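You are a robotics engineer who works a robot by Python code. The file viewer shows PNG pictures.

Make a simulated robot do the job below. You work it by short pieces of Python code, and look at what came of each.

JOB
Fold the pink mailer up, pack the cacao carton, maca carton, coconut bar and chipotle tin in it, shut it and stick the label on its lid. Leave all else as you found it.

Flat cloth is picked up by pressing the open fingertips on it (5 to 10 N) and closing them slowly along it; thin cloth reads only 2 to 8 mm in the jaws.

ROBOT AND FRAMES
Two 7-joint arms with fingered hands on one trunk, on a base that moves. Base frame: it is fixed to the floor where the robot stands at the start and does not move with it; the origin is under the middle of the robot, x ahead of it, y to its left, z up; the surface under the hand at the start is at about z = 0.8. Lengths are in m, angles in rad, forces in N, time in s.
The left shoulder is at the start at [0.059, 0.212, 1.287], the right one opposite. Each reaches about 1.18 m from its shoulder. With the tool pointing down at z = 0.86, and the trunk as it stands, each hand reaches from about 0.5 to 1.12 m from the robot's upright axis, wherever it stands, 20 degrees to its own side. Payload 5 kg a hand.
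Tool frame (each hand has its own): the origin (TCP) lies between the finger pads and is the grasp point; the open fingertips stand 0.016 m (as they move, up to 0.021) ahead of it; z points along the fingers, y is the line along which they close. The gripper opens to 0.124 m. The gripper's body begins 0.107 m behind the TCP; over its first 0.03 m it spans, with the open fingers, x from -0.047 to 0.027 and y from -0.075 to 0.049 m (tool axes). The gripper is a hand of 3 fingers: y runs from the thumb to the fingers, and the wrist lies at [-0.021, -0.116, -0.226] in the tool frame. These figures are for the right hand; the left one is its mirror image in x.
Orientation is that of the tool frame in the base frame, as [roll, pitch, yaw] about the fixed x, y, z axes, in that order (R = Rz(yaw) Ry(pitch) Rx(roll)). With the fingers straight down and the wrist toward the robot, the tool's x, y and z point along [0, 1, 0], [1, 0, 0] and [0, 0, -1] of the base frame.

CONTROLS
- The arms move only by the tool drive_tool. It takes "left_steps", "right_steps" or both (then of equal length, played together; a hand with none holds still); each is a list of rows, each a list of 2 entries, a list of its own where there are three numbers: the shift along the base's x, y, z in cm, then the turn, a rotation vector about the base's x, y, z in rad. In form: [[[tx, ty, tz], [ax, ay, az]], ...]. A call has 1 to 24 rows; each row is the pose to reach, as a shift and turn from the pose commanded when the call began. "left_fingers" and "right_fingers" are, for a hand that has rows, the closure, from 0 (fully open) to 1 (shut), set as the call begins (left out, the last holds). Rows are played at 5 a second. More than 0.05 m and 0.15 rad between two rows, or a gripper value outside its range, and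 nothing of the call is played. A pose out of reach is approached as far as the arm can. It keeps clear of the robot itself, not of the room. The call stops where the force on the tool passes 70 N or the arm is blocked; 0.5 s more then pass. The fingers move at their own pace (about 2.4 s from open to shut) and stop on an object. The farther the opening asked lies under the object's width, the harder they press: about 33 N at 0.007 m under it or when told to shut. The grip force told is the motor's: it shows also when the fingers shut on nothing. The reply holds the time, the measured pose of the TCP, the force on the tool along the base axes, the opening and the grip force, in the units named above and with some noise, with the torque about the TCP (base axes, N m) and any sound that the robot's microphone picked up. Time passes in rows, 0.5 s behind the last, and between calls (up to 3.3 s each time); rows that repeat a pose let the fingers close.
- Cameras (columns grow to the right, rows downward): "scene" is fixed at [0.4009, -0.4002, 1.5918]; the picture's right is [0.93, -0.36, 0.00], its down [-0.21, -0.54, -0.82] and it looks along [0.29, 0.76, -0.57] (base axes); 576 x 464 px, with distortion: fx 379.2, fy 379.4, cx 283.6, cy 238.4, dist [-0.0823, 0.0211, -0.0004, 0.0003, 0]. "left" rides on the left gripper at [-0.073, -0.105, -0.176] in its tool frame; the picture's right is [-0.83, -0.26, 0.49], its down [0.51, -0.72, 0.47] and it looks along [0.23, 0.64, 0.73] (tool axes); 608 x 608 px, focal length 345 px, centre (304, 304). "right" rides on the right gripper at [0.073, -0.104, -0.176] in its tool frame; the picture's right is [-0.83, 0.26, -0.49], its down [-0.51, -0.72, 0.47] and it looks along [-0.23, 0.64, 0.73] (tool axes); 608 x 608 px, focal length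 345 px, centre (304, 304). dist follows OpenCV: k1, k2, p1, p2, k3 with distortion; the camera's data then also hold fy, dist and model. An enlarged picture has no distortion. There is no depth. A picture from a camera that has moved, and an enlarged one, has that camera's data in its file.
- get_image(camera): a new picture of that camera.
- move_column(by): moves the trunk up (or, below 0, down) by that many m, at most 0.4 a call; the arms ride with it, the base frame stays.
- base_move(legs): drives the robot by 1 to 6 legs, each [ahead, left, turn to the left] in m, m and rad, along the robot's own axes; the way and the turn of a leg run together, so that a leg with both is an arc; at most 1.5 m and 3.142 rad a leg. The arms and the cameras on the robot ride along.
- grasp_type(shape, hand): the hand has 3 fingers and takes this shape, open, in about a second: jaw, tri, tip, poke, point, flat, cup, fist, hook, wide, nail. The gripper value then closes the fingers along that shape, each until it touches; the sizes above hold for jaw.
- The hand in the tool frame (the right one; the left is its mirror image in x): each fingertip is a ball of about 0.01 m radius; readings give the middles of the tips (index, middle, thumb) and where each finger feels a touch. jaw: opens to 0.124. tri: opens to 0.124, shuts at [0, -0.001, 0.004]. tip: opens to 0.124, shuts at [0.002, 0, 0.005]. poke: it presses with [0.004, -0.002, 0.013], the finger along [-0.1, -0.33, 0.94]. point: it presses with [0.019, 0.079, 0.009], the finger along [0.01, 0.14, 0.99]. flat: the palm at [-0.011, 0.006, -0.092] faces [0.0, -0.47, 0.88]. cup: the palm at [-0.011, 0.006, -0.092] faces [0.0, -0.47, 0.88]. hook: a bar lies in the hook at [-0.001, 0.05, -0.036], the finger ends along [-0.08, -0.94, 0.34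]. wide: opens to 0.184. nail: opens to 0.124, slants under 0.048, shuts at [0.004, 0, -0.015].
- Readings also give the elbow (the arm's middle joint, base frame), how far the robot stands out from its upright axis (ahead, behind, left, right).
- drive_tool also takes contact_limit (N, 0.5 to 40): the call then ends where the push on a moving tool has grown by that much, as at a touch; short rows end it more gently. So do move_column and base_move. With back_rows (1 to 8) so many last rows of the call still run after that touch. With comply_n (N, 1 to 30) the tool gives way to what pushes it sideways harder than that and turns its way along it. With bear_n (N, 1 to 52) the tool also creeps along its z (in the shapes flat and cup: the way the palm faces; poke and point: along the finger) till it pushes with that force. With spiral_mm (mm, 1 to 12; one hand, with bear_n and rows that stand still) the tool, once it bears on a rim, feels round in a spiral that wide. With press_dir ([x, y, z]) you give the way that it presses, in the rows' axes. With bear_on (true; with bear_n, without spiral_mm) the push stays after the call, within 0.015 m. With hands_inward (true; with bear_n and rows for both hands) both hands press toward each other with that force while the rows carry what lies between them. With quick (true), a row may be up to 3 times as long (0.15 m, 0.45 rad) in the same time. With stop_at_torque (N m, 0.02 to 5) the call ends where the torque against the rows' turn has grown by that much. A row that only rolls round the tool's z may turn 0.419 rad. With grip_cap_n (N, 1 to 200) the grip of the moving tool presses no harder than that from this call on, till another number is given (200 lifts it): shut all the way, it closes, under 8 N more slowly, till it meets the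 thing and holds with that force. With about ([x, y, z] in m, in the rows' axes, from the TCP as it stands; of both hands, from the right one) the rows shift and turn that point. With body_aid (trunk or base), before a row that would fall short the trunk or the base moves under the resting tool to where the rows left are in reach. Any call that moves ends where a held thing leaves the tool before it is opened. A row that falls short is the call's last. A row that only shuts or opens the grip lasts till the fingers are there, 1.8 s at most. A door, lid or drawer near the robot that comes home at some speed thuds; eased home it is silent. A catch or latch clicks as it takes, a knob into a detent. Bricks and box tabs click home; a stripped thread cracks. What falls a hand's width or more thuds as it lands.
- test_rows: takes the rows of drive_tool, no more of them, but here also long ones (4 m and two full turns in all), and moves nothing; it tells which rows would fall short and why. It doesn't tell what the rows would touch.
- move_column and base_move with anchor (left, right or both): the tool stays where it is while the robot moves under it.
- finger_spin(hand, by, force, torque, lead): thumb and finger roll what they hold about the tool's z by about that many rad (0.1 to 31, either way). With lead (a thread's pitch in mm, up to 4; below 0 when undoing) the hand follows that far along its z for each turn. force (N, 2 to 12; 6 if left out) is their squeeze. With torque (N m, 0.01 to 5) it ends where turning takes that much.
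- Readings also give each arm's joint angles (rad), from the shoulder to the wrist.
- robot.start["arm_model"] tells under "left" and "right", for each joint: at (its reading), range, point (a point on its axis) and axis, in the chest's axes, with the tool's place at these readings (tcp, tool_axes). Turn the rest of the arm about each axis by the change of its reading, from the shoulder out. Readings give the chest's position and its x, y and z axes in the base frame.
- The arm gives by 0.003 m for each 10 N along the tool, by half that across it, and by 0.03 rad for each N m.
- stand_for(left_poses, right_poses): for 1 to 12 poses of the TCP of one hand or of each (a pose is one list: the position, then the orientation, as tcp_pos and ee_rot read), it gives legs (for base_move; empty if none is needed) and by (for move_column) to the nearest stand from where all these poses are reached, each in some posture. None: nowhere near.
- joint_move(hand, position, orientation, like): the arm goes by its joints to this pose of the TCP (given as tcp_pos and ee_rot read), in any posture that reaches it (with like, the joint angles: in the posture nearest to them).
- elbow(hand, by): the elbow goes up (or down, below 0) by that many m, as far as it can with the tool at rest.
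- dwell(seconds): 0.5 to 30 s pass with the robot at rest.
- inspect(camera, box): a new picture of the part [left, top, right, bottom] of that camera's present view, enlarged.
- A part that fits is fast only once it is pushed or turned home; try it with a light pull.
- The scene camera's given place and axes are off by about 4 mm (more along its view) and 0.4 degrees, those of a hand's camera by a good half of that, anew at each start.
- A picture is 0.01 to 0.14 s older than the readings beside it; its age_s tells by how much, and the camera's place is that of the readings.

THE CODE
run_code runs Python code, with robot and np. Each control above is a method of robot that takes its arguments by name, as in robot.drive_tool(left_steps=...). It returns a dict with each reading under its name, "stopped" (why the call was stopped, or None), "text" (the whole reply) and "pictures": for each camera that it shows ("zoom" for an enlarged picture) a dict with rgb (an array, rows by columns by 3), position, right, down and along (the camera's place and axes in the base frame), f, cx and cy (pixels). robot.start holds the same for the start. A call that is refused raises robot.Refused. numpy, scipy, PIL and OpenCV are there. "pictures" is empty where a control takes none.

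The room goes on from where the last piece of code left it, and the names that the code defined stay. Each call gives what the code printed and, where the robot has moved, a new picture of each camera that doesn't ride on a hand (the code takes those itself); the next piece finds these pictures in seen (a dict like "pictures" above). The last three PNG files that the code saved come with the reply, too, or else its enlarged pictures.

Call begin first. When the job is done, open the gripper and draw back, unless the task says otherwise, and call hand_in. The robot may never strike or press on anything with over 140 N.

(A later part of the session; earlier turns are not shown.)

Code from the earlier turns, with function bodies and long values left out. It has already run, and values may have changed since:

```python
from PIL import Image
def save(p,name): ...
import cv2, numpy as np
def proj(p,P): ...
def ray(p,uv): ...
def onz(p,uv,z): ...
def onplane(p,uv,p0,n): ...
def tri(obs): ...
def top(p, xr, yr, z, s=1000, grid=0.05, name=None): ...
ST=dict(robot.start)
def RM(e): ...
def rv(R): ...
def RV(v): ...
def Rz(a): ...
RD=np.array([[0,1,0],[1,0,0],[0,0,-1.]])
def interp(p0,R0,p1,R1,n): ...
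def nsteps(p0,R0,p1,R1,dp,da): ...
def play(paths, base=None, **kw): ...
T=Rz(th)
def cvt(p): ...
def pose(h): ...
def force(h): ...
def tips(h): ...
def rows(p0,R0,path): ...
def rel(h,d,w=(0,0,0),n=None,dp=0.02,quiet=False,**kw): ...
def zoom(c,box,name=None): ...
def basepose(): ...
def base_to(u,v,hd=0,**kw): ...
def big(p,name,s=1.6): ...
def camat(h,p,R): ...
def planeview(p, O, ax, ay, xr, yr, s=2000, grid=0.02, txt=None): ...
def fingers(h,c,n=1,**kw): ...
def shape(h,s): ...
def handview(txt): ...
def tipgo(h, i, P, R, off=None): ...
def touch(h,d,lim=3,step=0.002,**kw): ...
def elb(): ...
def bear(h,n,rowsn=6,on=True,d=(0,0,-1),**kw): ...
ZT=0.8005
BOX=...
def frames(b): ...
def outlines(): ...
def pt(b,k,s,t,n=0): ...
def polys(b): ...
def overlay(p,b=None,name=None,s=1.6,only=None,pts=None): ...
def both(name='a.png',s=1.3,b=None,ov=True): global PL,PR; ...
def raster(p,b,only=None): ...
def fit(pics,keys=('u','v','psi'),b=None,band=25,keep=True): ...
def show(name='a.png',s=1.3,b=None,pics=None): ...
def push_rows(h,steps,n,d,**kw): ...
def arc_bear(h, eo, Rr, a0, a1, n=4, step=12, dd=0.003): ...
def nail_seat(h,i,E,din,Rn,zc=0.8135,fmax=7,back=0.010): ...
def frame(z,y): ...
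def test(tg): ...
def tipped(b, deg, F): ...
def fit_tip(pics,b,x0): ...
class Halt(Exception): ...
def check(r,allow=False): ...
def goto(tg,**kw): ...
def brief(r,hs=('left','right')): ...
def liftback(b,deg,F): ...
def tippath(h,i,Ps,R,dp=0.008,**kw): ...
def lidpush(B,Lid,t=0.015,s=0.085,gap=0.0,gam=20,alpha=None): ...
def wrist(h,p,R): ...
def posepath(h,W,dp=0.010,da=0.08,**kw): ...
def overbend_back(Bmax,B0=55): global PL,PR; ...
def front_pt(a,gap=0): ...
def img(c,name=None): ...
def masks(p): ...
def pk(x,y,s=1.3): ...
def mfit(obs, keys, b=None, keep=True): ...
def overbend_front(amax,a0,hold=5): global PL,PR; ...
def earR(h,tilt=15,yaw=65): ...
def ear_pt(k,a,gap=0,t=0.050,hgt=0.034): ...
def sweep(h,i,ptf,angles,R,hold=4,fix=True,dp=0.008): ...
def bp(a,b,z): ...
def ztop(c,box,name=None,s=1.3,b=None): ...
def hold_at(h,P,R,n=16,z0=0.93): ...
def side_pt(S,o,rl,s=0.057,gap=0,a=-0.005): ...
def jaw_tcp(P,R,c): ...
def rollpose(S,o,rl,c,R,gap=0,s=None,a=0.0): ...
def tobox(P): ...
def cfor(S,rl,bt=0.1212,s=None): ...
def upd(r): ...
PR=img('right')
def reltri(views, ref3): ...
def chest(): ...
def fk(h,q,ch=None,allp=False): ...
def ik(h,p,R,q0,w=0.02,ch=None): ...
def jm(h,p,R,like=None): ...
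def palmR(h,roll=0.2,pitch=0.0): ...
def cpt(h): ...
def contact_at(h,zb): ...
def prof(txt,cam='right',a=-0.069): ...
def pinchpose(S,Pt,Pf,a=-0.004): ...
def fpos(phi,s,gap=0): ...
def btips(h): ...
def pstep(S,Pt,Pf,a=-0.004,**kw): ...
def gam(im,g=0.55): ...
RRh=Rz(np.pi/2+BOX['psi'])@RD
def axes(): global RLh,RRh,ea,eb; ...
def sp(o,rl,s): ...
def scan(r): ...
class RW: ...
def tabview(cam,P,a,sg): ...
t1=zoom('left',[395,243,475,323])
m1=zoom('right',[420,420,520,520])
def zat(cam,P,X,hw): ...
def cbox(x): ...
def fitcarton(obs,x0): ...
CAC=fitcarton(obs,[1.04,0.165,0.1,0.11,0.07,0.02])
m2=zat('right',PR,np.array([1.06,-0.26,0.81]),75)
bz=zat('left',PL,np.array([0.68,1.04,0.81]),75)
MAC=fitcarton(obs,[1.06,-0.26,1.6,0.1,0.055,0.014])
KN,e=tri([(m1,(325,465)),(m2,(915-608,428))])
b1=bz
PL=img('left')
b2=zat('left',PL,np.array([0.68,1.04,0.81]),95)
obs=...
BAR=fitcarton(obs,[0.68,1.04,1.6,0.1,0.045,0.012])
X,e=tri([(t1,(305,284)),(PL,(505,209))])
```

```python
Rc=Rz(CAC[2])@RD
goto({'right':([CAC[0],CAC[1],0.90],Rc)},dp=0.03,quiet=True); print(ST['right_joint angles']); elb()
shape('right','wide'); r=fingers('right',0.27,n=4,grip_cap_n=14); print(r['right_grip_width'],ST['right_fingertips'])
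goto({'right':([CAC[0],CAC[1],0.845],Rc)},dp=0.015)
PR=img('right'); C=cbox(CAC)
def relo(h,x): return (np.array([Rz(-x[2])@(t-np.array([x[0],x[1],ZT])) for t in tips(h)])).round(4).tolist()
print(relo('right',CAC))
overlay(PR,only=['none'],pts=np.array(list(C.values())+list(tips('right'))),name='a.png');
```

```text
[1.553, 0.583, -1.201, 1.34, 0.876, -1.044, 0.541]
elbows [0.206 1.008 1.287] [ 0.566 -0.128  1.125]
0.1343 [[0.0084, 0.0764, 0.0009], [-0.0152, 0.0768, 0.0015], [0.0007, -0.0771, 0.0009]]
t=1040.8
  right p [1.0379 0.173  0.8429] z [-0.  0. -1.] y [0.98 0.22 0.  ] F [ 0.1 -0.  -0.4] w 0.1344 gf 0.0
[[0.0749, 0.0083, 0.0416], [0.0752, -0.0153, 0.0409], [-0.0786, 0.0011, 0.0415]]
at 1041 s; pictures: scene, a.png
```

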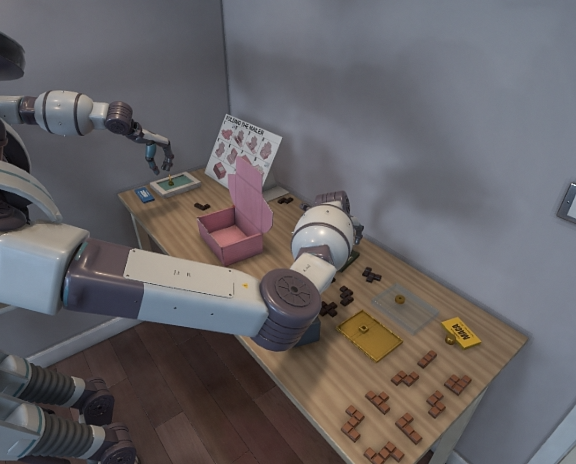

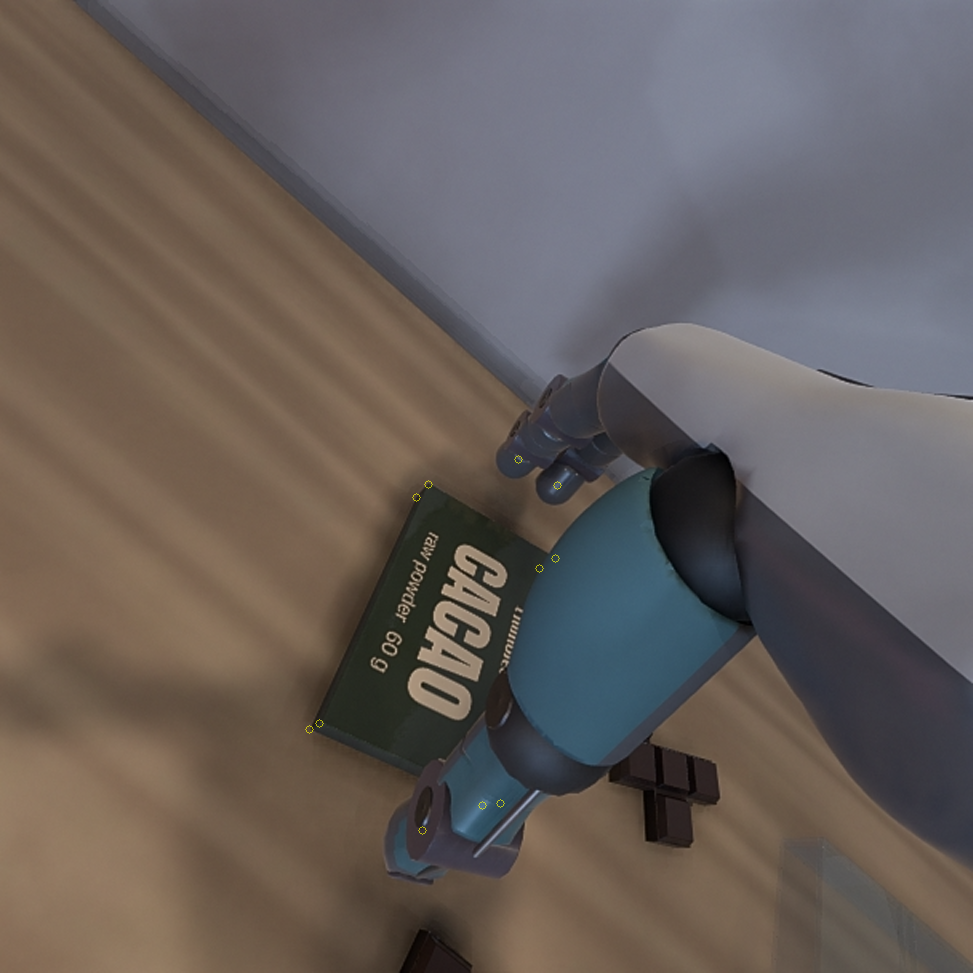

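```python
def grab(h,cap=14,bn=3,n=8):
    r=touch(h,[0,0,-0.018],lim=3,quiet=True); print('down',r['stopped'] is not None,[round(t[2]-ZT,4) for t in tips(h)],force(h).round(1))
    r=upd(robot.drive_tool(**{h+'_steps':[[[0,0,0],[0,0,0]]]*n,h+'_fingers':1.0},grip_cap_n=cap,bear_n=bn,press_dir=[0,0,-1])); brief(r,(h,)); print([round(t[2]-ZT,4) for t in tips(h)]); return r
goto({'right':(np.array([CAC[0],CAC[1],0.826])+Rc[:,1]*0.002,Rc)},dp=0.006,contact_limit=4,quiet=True)
r=grab('right'); print(relo('right',CAC))
r=rel('right',[0,0,0.03],n=6); r=rel('right',[0,0,0.05],n=4)
PR=img('right','a.png')
```

```text
down True [np.float64(0.012), np.float64(0.0113), np.float64(0.0116)] [-0.2  0.5  1. ]
t=1047.0
  right p [1.0432 0.1763 0.8144] z [ 0.  0. -1.] y [0.97 0.23 0.  ] F [1.  1.1 2.4] w 0.1107 gf 13.8
  + right_mean force: [0.78, 0.55, 3.71]
  + right_touch: [[0.0096, 0.0538, 0.0012], [-0.0151, 0.0556, 0.0069], [0.0016, -0.0596, 0.0007]]
[np.float64(0.0087), np.float64(0.0096), np.float64(0.0106)]
[[0.0656, 0.0121, 0.0087], [0.0656, -0.0131, 0.0096], [-0.0646, 0.0025, 0.0106]]
t=1048.4
  right p [1.0441 0.1752 0.8429] z [-0.  0. -1.] y [0.97 0.22 0.  ] F [ 0.4  0.6 -1.5] w 0.1102 gf 14.2
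  + right_touch: [[0.0084, 0.054, 0.0018], [-0.0145, 0.0536, 0.0041], [0.0003, -0.0593, 0.0009]]
t=1049.7
  right p [1.0419 0.1768 0.8933] z [-0.  0. -1.] y [0.97 0.22 0.  ] F [-0.6  0.4  0.1] w 0.1102 gf 13.4
  + right_touch: [[0.0091, 0.0538, 0.0017], [-0.0146, 0.0545, 0.0044], [0.0002, -0.0599, 0.0007]]
at 1050 s; pictures: scene, a.png
```

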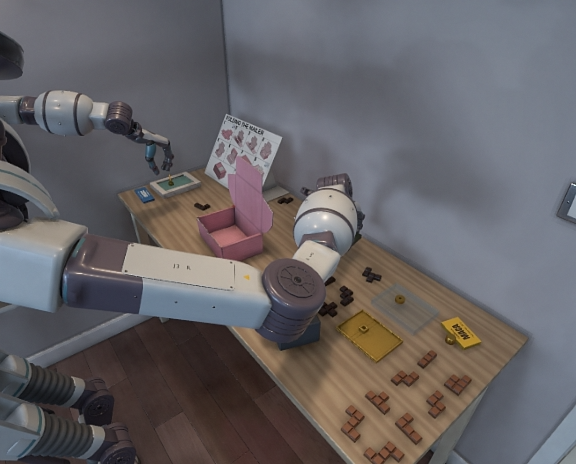

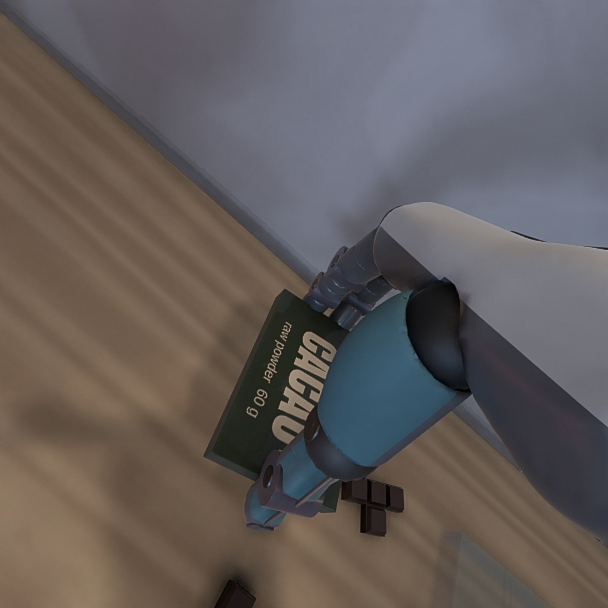

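```python
goto({'right':([1.0,0.17,0.95],Rz(0.3)@RD),'left':([0.78,0.78,1.0],Rz(-0.5)@RD)},quiet=True)
goto({'right':([0.80,0.19,0.95],Rz(0.9)@RD),'left':([0.80,0.69,0.97],Rz(-1.4)@RD)},quiet=True)
goto({'right':([0.775,0.33,0.95],Rz(1.44)@RD)}); print(ST['right_joint angles'],ST['left_joint angles']); elb()
BOX.update(u=0.794,v=0.4877,psi=-0.133)
both('a.png',ov=False); fit([PL,PR],('u','v','psi')); axes(); show('a.png')
```

```text
t=1055.8
  right p [0.7766 0.3286 0.9497] z [-0.01 -0.01 -1.  ] y [ 0.13  0.99 -0.01] F [-0.4 -0.8 -1.2] w 0.1113 gf 13.8
  + right_touch: [[0.0082, 0.0535, 0.001], [-0.0162, 0.0533, 0.0052], [-0.0007, -0.0612, 0.002]]
[1.548, 0.667, -1.248, 1.82, 1.501, -1.101, -0.394] [1.162, 1.014, -0.611, 1.613, 1.733, -1.459, -1.012]
elbows [0.385 0.926 1.106] [ 0.549 -0.161  1.129]
fit {'u': 0.7937, 'v': 0.4845, 'psi': -0.1052}
at 1056 s; pictures: scene, a.png
```

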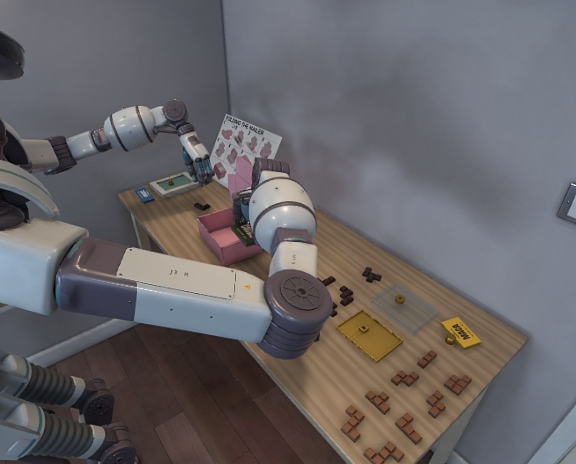

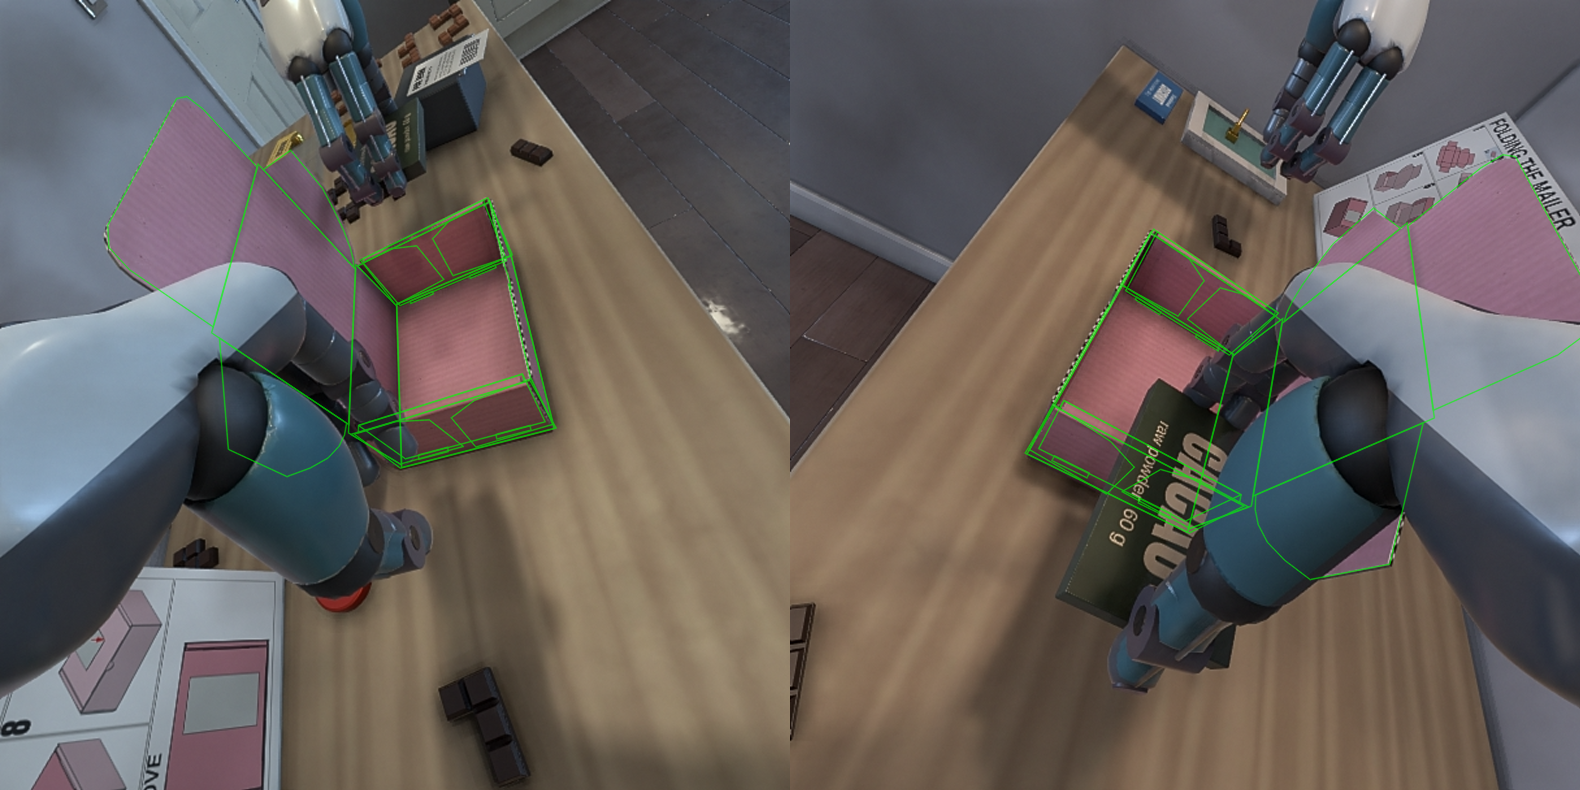

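```python
goto({'right':(bp(0.002,-0.002,0.14),RRh)},quiet=True)
r=goto({'right':(bp(0.002,-0.002,0.032),RRh)},dp=0.006,contact_limit=4)
if not r['stopped']:
    r=touch('right',[0,0,-0.022],lim=3); print(btips('right'))
    if abs(tobox(pose('right')[0])[2]-0.0147)<0.004:
        r=fingers('right',0.31,n=4); print(r['right_grip_width'],r.get('right_touch'),btips('right'))
        goto({'right':(bp(0.002,-0.002,0.05),RRh)},dp=0.006,quiet=True)
        goto({'right':(bp(0.0,-0.002,0.14),RRh)},dp=0.015)
both('a.png',ov=False)
```

```text
t=1062.7
  right p [0.7954 0.4825 0.8343] z [-0.  0. -1.] y [ 0.1   0.99 -0.  ] F [-0.3 -0.  -0.7] w 0.1111 gf 14.0
  + right_touch: [[0.0092, 0.0534, 0.0007], [-0.0151, 0.053, 0.0045], [0.0007, -0.0605, 0.0016]]
t=1065.3 STOPPED: stopped in row 11 (right hand): the force on the tool changed by as much as
  right p [0.7937 0.4829 0.819 ] z [-0.  0. -1.] y [0.1  0.99 0.  ] F [-0.5  0.5 -0.3] w 0.1099 gf 13.8
  + right_touch: [[0.0075, 0.0522, 0.0017], [-0.0144, 0.0538, 0.0057], [0.0007, -0.0608, 0.0008]]
[[-0.0081, 0.0592, 0.0118], [0.015, 0.0585, 0.0126], [-0.0004, -0.0717, 0.0131]]
0.1275 None [[-0.0072, 0.0711, 0.0138], [0.0172, 0.0716, 0.0129], [0.0004, -0.0768, 0.0156]]
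t=1070.4
  right p [0.7948 0.4818 0.943 ] z [ 0. -0. -1.] y [ 0.1   0.99 -0.  ] F [-0.1  1.7 -0.7] w 0.1275 gf 0.0
at 1070 s; pictures: scene, a.png
```

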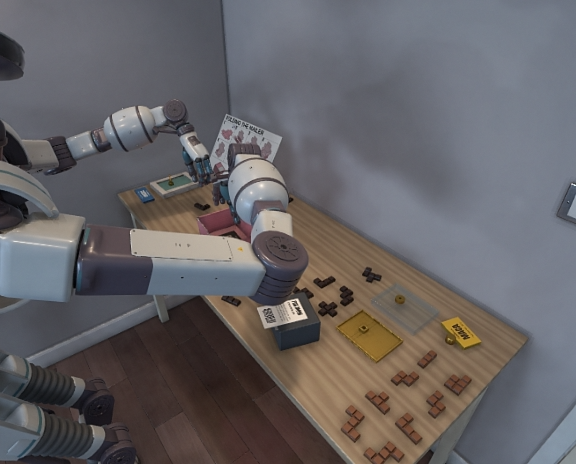

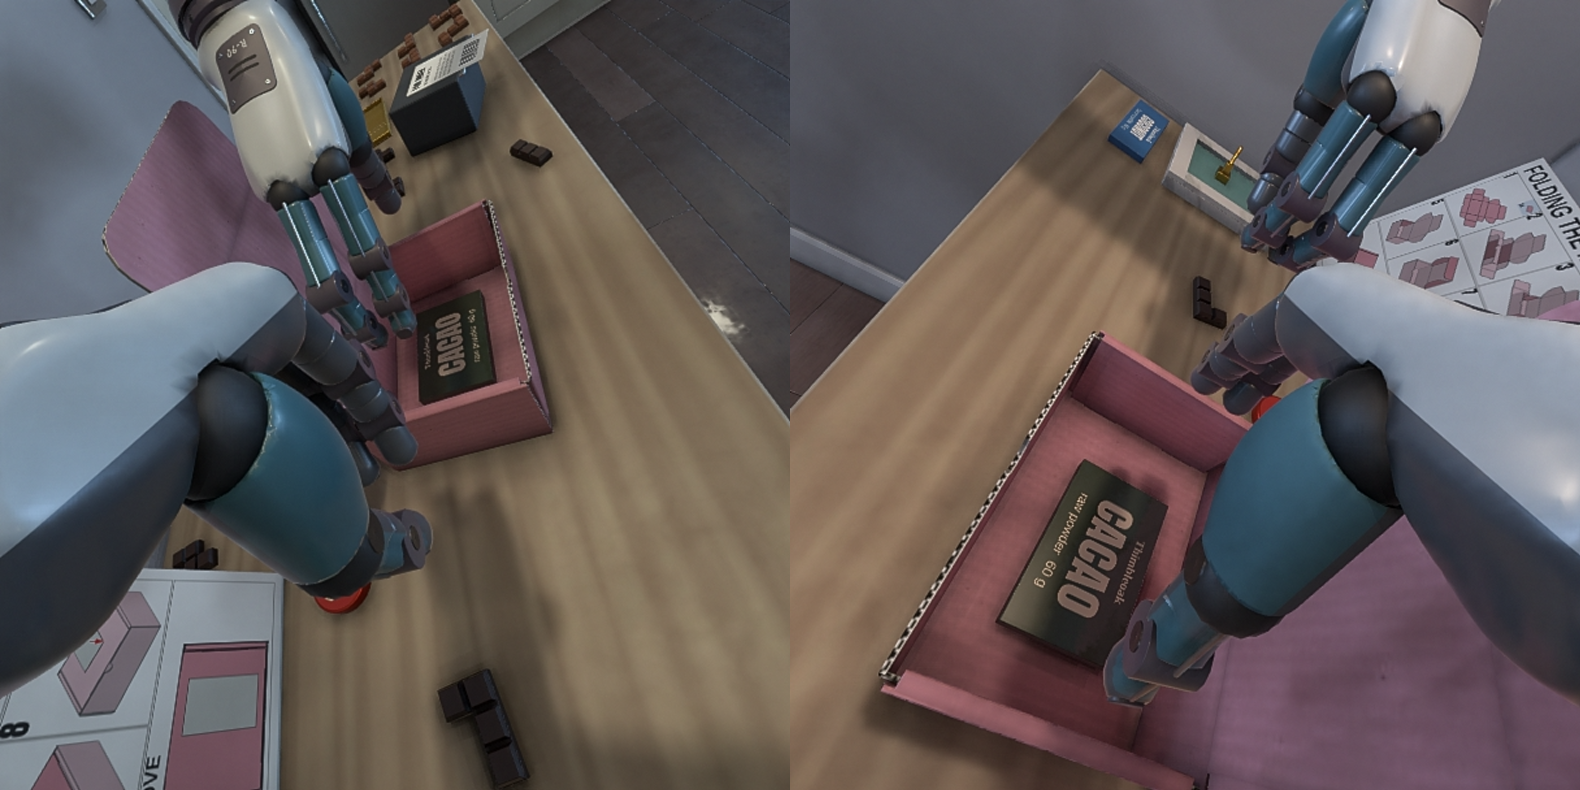

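```python
goto({'right':([0.775,0.30,0.97],Rz(1.3)@RD)},quiet=True)
goto({'right':([0.82,0.12,0.99],Rz(0.5)@RD)},quiet=True)
shape('right','jaw'); 
Rm=Rz(MAC[2]-np.pi/2)@RD
Pm=np.array([MAC[0],MAC[1],0])+Rz(MAC[2])@np.array([0.027,0,0])
goto({'right':([1.0,-0.15,0.96],Rm)},dp=0.03,right_fingers=0.38,quiet=True)
goto({'right':([Pm[0],Pm[1],0.90],Rm)},dp=0.02,quiet=True); print(ST['right_joint angles']); elb()
PR=img('right'); m3=zat('right',PR,np.array([1.05,-0.25,0.81]),90)
goto({'right':([Pm[0],Pm[1],0.845],Rm)},dp=0.012); print(relo('right',MAC))
PR=img('right'); C=cbox(MAC); pts=np.array(list(C.values())+[KN])
Image.fromarray(np.hstack([overlay(m3,only=['none'],pts=pts,s=1.3),overlay(PR,only=['none'],pts=pts,s=1.3)])).save('a.png')
PS=img('scene'); c=proj(PS,np.array([1.05,-0.25,0.82]))[0]; zoom('scene',[c[0]-45,c[1]-45,c[0]+45,c[1]+35],'z.png');
```

```text
[1.553, 0.817, -1.087, 0.942, 0.962, -0.951, 0.483]
elbows [0.385 0.925 1.108] [ 0.51  -0.218  1.152]
t=1081.0
  right p [ 1.0674 -0.2399  0.8456] z [ 0.   -0.01 -1.  ] y [ 0.95 -0.32  0.  ] F [ 0.5  0.3 -0.3] w 0.0767 gf 0.0
[[0.0359, -0.0474, 0.0401], [0.0108, -0.0471, 0.0401], [0.0264, 0.0498, 0.0406]]
at 1081 s; pictures: scene, a.png, z.png
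```

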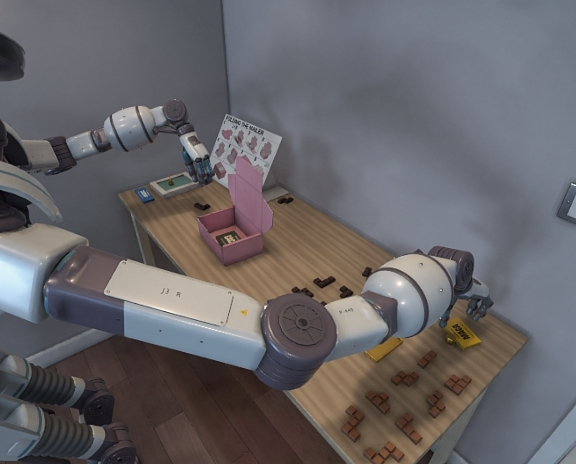

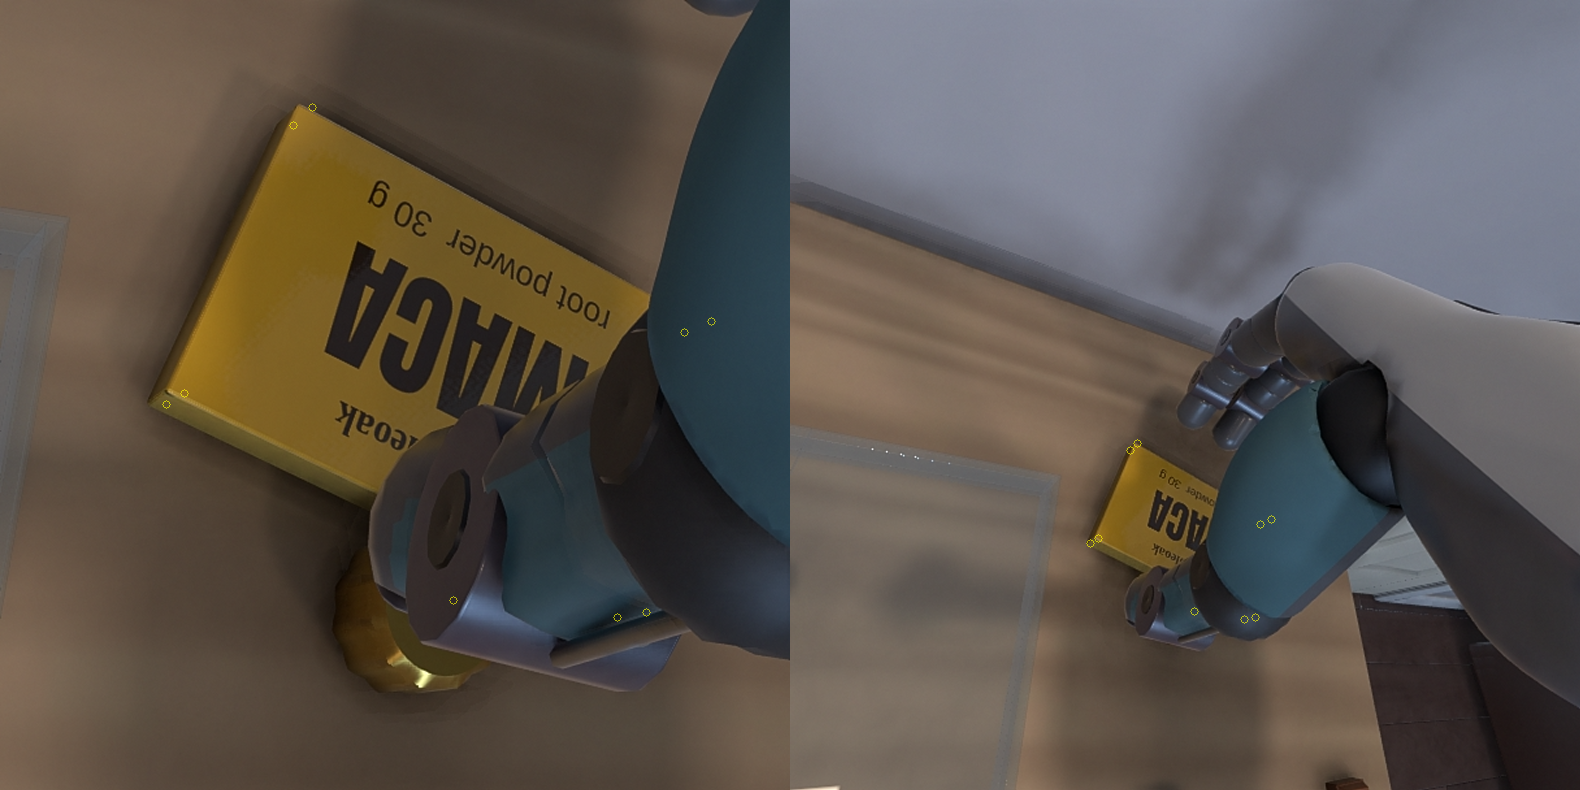

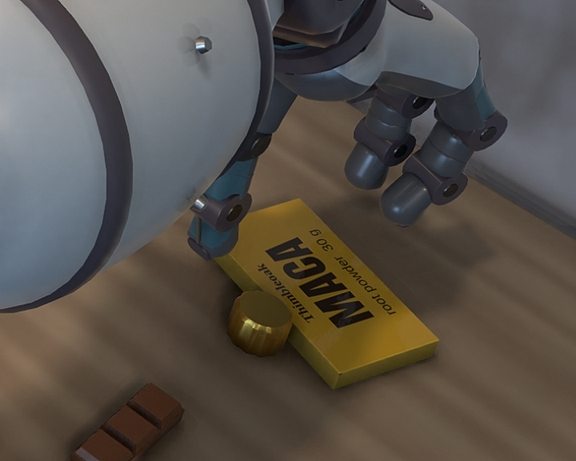

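```python
Pm=np.array([MAC[0],MAC[1],0])+Rz(MAC[2])@np.array([0.029,-0.004,0])
goto({'right':([Pm[0],Pm[1],0.829],Rm)},dp=0.005,contact_limit=3,quiet=True); print(relo('right',MAC))
r=grab('right',cap=14,bn=4); print(relo('right',MAC))
r=rel('right',[0.002,0,0.012],n=4); r=rel('right',[0.003,0,0.04],n=6)
PR=img('right','a.png'); zoom('scene',[c[0]-45,c[1]-45,c[0]+45,c[1]+35],'z.png');
```

```text
[[0.0379, -0.0517, 0.0226], [0.0128, -0.0515, 0.0223], [0.0282, 0.0455, 0.0233]]
down True [np.float64(0.0101), np.float64(0.0098), np.float64(0.0107)] [-0.   0.5  1.7]
t=1087.9
  right p [ 1.0718 -0.2415  0.8167] z [ 0.  0. -1.] y [ 0.95 -0.31  0.  ] F [-0.  -0.4  3.1] w 0.0522 gf 14.0
  + right_mean force: [-0.16, -0.1, 3.87]
  + right_touch: [[0.0096, 0.0287, 0.0073], [-0.0149, 0.027, 0.0045], [0.0005, -0.0306, 0.0055]]
[np.float64(0.011), np.float64(0.0118), np.float64(0.0133)]
[[0.0352, -0.0397, 0.011], [0.0106, -0.0389, 0.0118], [0.0265, 0.0333, 0.0133]]
t=1089.2
  right p [ 1.0741 -0.2406  0.8252] z [ 0.  0. -1.] y [ 0.95 -0.31  0.  ] F [ 0.4 -1.  -0.4] w 0.0522 gf 13.7
  + right_touch: [[0.0089, 0.028, 0.0046], [-0.0144, 0.0272, 0.004], [0.0006, -0.0299, 0.0042]]
t=1090.8
  right p [ 1.0774 -0.2407  0.8651] z [ 0.  0. -1.] y [ 0.95 -0.31  0.  ] F [0.5 0.3 0.5] w 0.0522 gf 13.9
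  + right_touch: [[0.0086, 0.0276, 0.0052], [-0.0157, 0.0265, 0.0054], [0.0003, -0.0306, 0.0041]]
at 1091 s; pictures: scene, a.png, z.png
```

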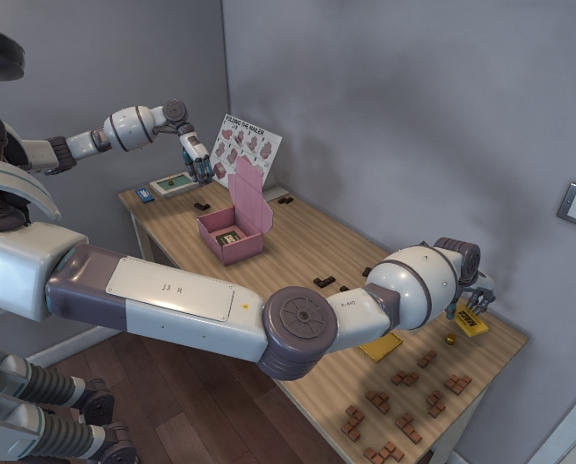

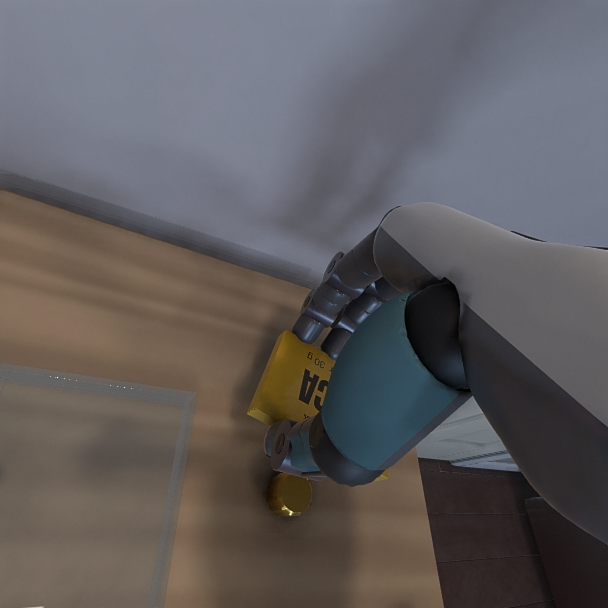

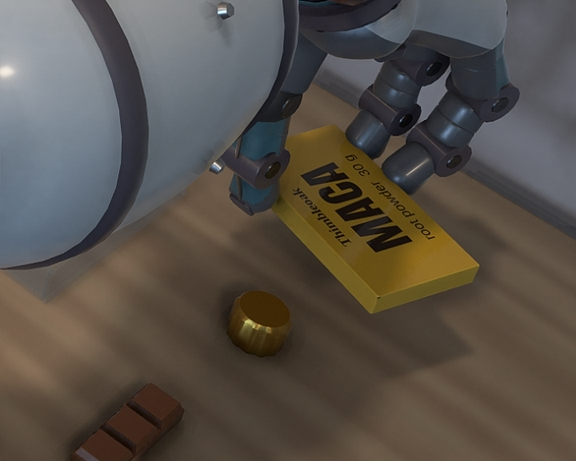

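```python
goto({'right':([1.04,-0.22,0.96],Rm)},quiet=True)
Rb=Rz(BOX['psi'])@RD
goto({'right':([0.76,0.22,0.97],Rb)},dp=0.025,quiet=True); print(ST['right_joint angles']); elb()
goto({'right':(bp(-0.025,0.0,0.15),Rb)},dp=0.02); print(ST['right_joint angles']); elb()
both('a.png',ov=False); fit([PL,PR],('u','v','psi')); axes(); show('a.png')
```

```text
[1.466, 0.773, -1.197, 2.199, 0.642, -1.66, 1.34]
elbows [0.385 0.926 1.108] [ 0.508 -0.2    1.116]
t=1100.4
  right p [0.7686 0.4859 0.9531] z [-0.  0. -1.] y [ 0.99 -0.11 -0.  ] F [-0.3  0.9 -0.6] w 0.0518 gf 13.3
  + right_touch: [[0.0093, 0.028, 0.0054], [-0.0161, 0.027, 0.0045], [-0.0001, -0.03, 0.0043]]
[1.531, 0.204, -1.33, 1.862, 0.518, -1.826, 1.494]
elbows [0.385 0.926 1.108] [0.615 0.048 1.084]
fit {'u': 0.7915, 'v': 0.4879, 'psi': -0.1123}
at 1100 s; pictures: scene, a.png
```

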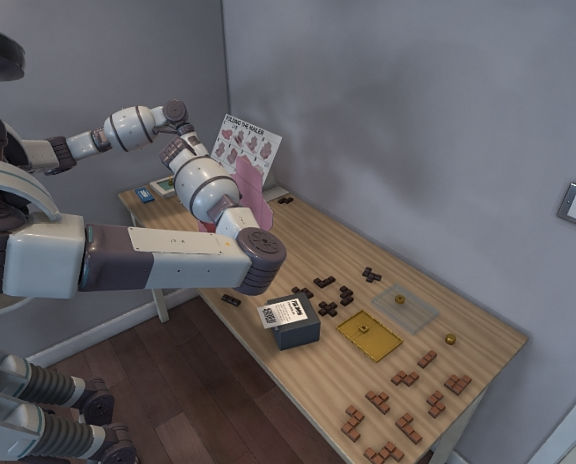

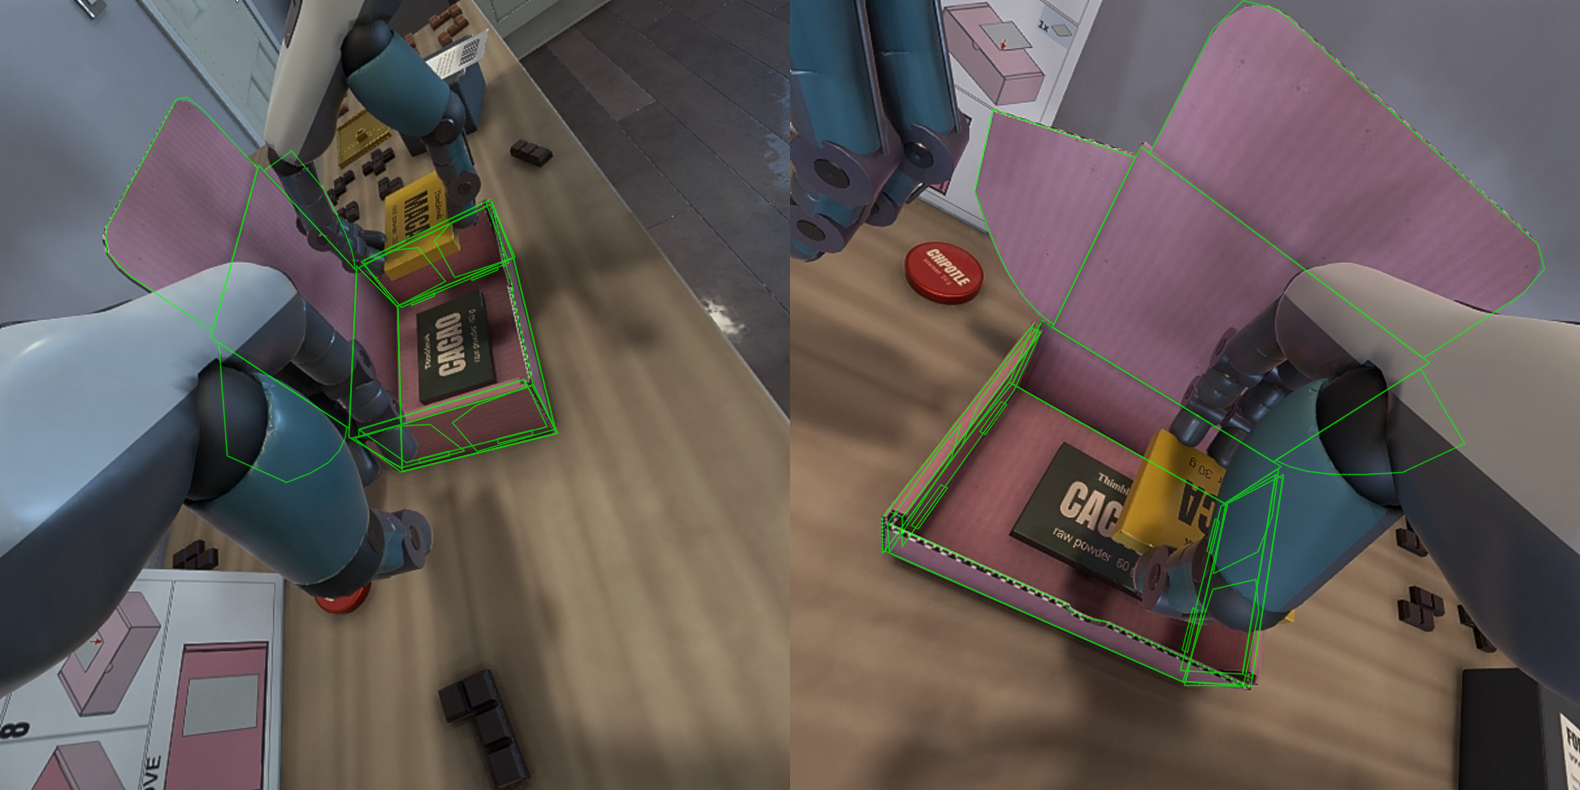

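```python
for q in (pk(1062,444),pk(1011,528),pk(417,311),pk(482,292),pk(495,377),pk(421,398)): print(tobox(onz(q[0],q[1],BOX['z']+0.0145)).round(4))
Rb=Rz(BOX['psi'])@RD
goto({'right':(bp(0.003,0.019,0.12),Rb)},dp=0.01,quiet=True)
r=goto({'right':(bp(0.003,0.019,0.045),Rb)},dp=0.006,contact_limit=4)
if not r['stopped']:
    r=touch('right',[0,0,-0.02],lim=2.5); print(btips('right'))
    if abs(tobox(pose('right')[0])[2]-0.031)<0.005:
        r=fingers('right',0.45,n=4); print(r['right_grip_width'],r.get('right_touch'),btips('right'))
        goto({'right':(bp(0.003,0.019,0.06),Rb)},dp=0.006,quiet=True)
        goto({'right':(bp(-0.01,0.01,0.15),Rb)},dp=0.015)
both('a.png',ov=False)
```

```text
[0.0382 0.0487 0.0145]
[-0.0328  0.0509  0.0145]
[ 0.0397 -0.0716  0.0145]
[-0.0352 -0.0615  0.0145]
[-0.0336  0.0462  0.0145]
[0.0409 0.0437 0.0145]
t=1105.1
  right p [0.7963 0.5077 0.8462] z [ 0.01 -0.   -1.  ] y [ 0.99 -0.12  0.01] F [ 0.6 -0.6  0.4] w 0.0511 gf 14.0
  + right_touch: [[0.0081, 0.0267, 0.0057], [-0.0144, 0.027, 0.0051], [0.0001, -0.03, 0.0037]]
t=1107.5 STOPPED: stopped in row 9 (right hand): the force on the tool changed by as much as 
  right p [0.7956 0.506  0.8334] z [ 0.01 -0.   -1.  ] y [ 0.99 -0.12  0.01] F [-0.6  1.2  0.4] w 0.0515 gf 13.8
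  + right_touch: [[0.0087, 0.0267, 0.0051], [-0.0151, 0.0276, 0.0051], [-0.0004, -0.0308, 0.0037]]
[[0.0363, 0.0272, 0.0275], [0.0362, 0.0033, 0.0269], [-0.0357, 0.0185, 0.0283]]
0.0686 [None, [-0.0113, 0.043, 0.0158], None] [[0.0466, 0.027, 0.0275], [0.0458, 0.0018, 0.0273], [-0.0423, 0.0182, 0.0283]]
t=1113.0
  right p [0.7837 0.4978 0.9513] z [ 0. -0. -1.] y [ 0.99 -0.11  0.  ] F [-0.6  0.5  0.2] w 0.0679 gf 0.2
at 1113 s; pictures: scene, a.png
```

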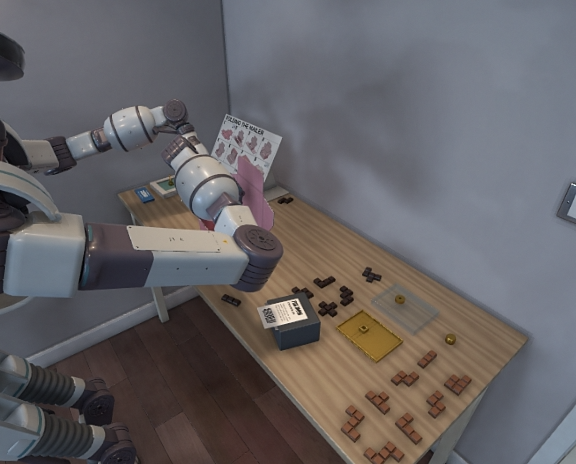

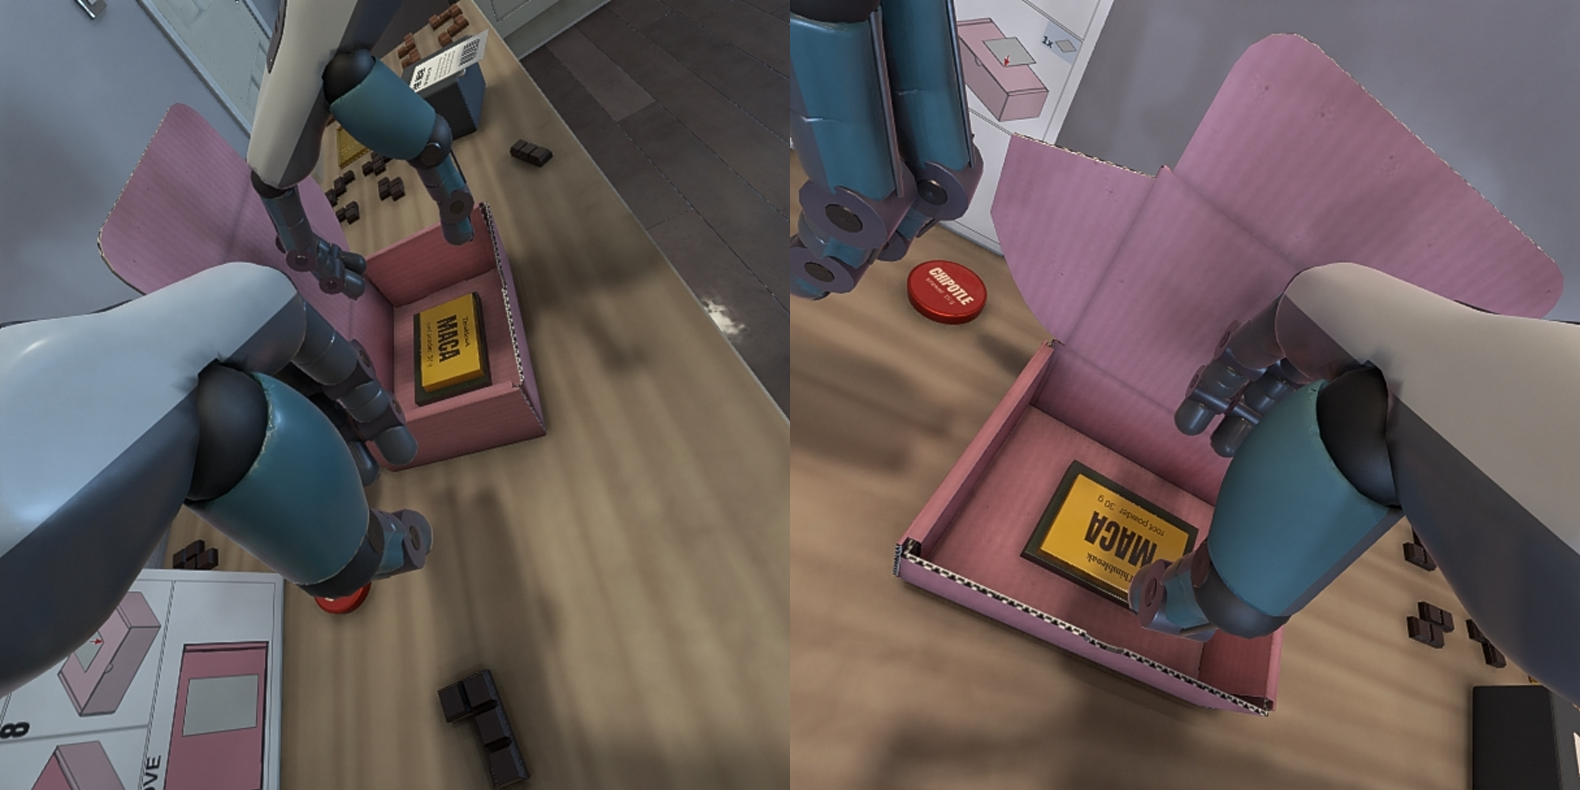

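```python
goto({'right':([0.75,0.33,0.98],Rz(0.3)@RD)},quiet=True)
goto({'right':([0.77,0.24,0.98],Rz(1.2)@RD),'left':([0.78,0.80,0.98],Rz(-0.4)@RD)},quiet=True)
Rs=Rz(0.6)@RD
goto({'left':([0.72,0.92,0.95],Rs)},left_fingers=0.85,quiet=True); elb(); print(ST['left_joint angles'],ST['stands out'])
PL=img('left'); b3=zat('left',PL,np.array([0.687,1.03,0.81]),100)
goto({'left':([0.686,1.005,0.87],Rs)},dp=0.015,contact_limit=8); elb(); print(ST['left_joint angles'],ST['stands out'])
PL=img('left'); pts=np.array(list(cbox(BAR).values()))
Image.fromarray(np.hstack([overlay(b3,only=['none'],pts=pts,s=1.3),overlay(PL,only=['none'],pts=pts,s=1.3)])).save('a.png'); print(relo('left',BAR))
```

```text
elbows [0.206 1.009 1.288] [ 0.496 -0.233  1.158]
[0.702, 1.606, -0.562, 1.993, 0.852, -1.04, 1.272] [0.708, 0.26, 0.767, 0.643]
t=1125.6
  left p [0.6883 1.0056 0.8689] z [-0.  0. -1.] y [0.82 0.57 0.  ] F [-0.6 -0.1  0.3] w 0.0195 gf 0.1
elbows [0.201 1.009 1.314] [ 0.496 -0.233  1.158]
[0.606, 1.674, -0.703, 1.841, 0.803, -0.735, 1.307] [0.708, 0.26, 0.789, 0.642]
[[-0.0264, -0.0237, 0.064], [-0.0079, -0.0086, 0.0625], [-0.0434, 0.0127, 0.065]]
at 1126 s; pictures: scene, a.png
```

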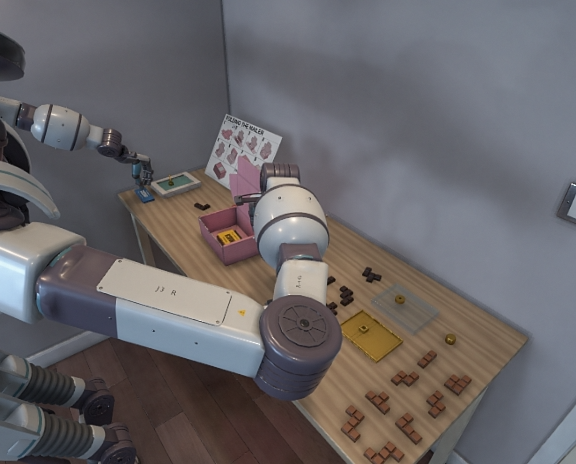

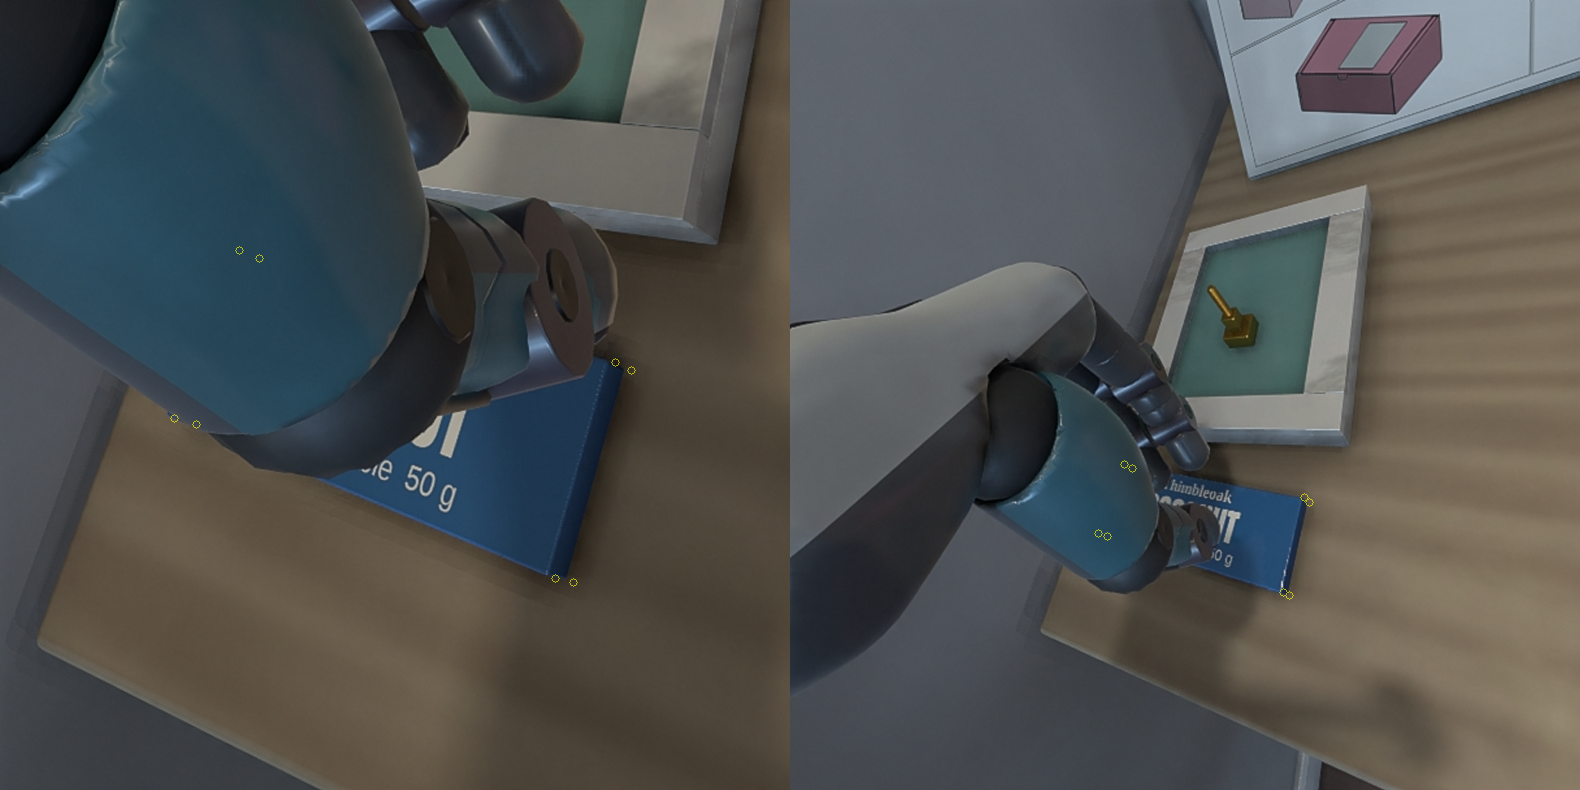

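```python
goto({'left':([0.682,1.003,0.838],Rs)},dp=0.006,contact_limit=4,quiet=True)
r=touch('left',[0,0,-0.018],lim=3); print(relo('left',BAR),ST['stands out'])
r=bear('left',4,rowsn=4,on=False)
d=T@np.array([-0.018,-0.115,0])
r=upd(robot.drive_tool(left_steps=[[[float(x) for x in d*100*t],[0,0,0]] for t in np.arange(1,17)/16],bear_n=4,press_dir=[0,0,-1])); brief(r,('left',))
rel('left',[0,0,0.03],n=3,quiet=True)
goto({'left':([0.68,0.85,0.93],RD)},left_fingers=0.45,quiet=True); elb()
PL=img('left'); b4=zat('left',PL,np.array([0.67,0.92,0.81]),110)
Image.fromarray(np.hstack([PL['rgb'],b4['rgb']])).save('a.png')
```

```text
t=1129.6 STOPPED: stopped in row 9 (left hand): the force on the tool changed by as much as w
  left p [0.6819 1.0034 0.8271] z [-0.  0. -1.] y [0.83 0.56 0.  ] F [ 0.8 -1.3 -0.1] w 0.0201 gf 0.0
[[-0.0293, -0.0175, 0.0222], [-0.0106, -0.0026, 0.0208], [-0.0458, 0.0192, 0.0232]] [0.708, 0.26, 0.788, 0.643]
t=1130.5
  left p [0.682  1.0035 0.8273] z [-0.  0. -1.] y [ 0.83  0.56 -0.  ] F [0.8 1.2 4.3] w 0.0181 gf 0.1
  + left_mean force: [-0.18, -0.1, 3.35]
  + left_touch: [None, None, [-0.0035, -0.0235, 0.0163]]
t=1134.2
  left p [0.6636 0.8884 0.817 ] z [-0.  0. -1.] y [0.83 0.56 0.  ] F [-0.6  1.   4.3] w 0.0185 gf 0.0
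  + left_touch: [None, None, [-0.0034, -0.0224, 0.016]]
elbows [0.198 1.005 1.362] [ 0.496 -0.233  1.158]
at 1137 s; pictures: scene, a.png
```

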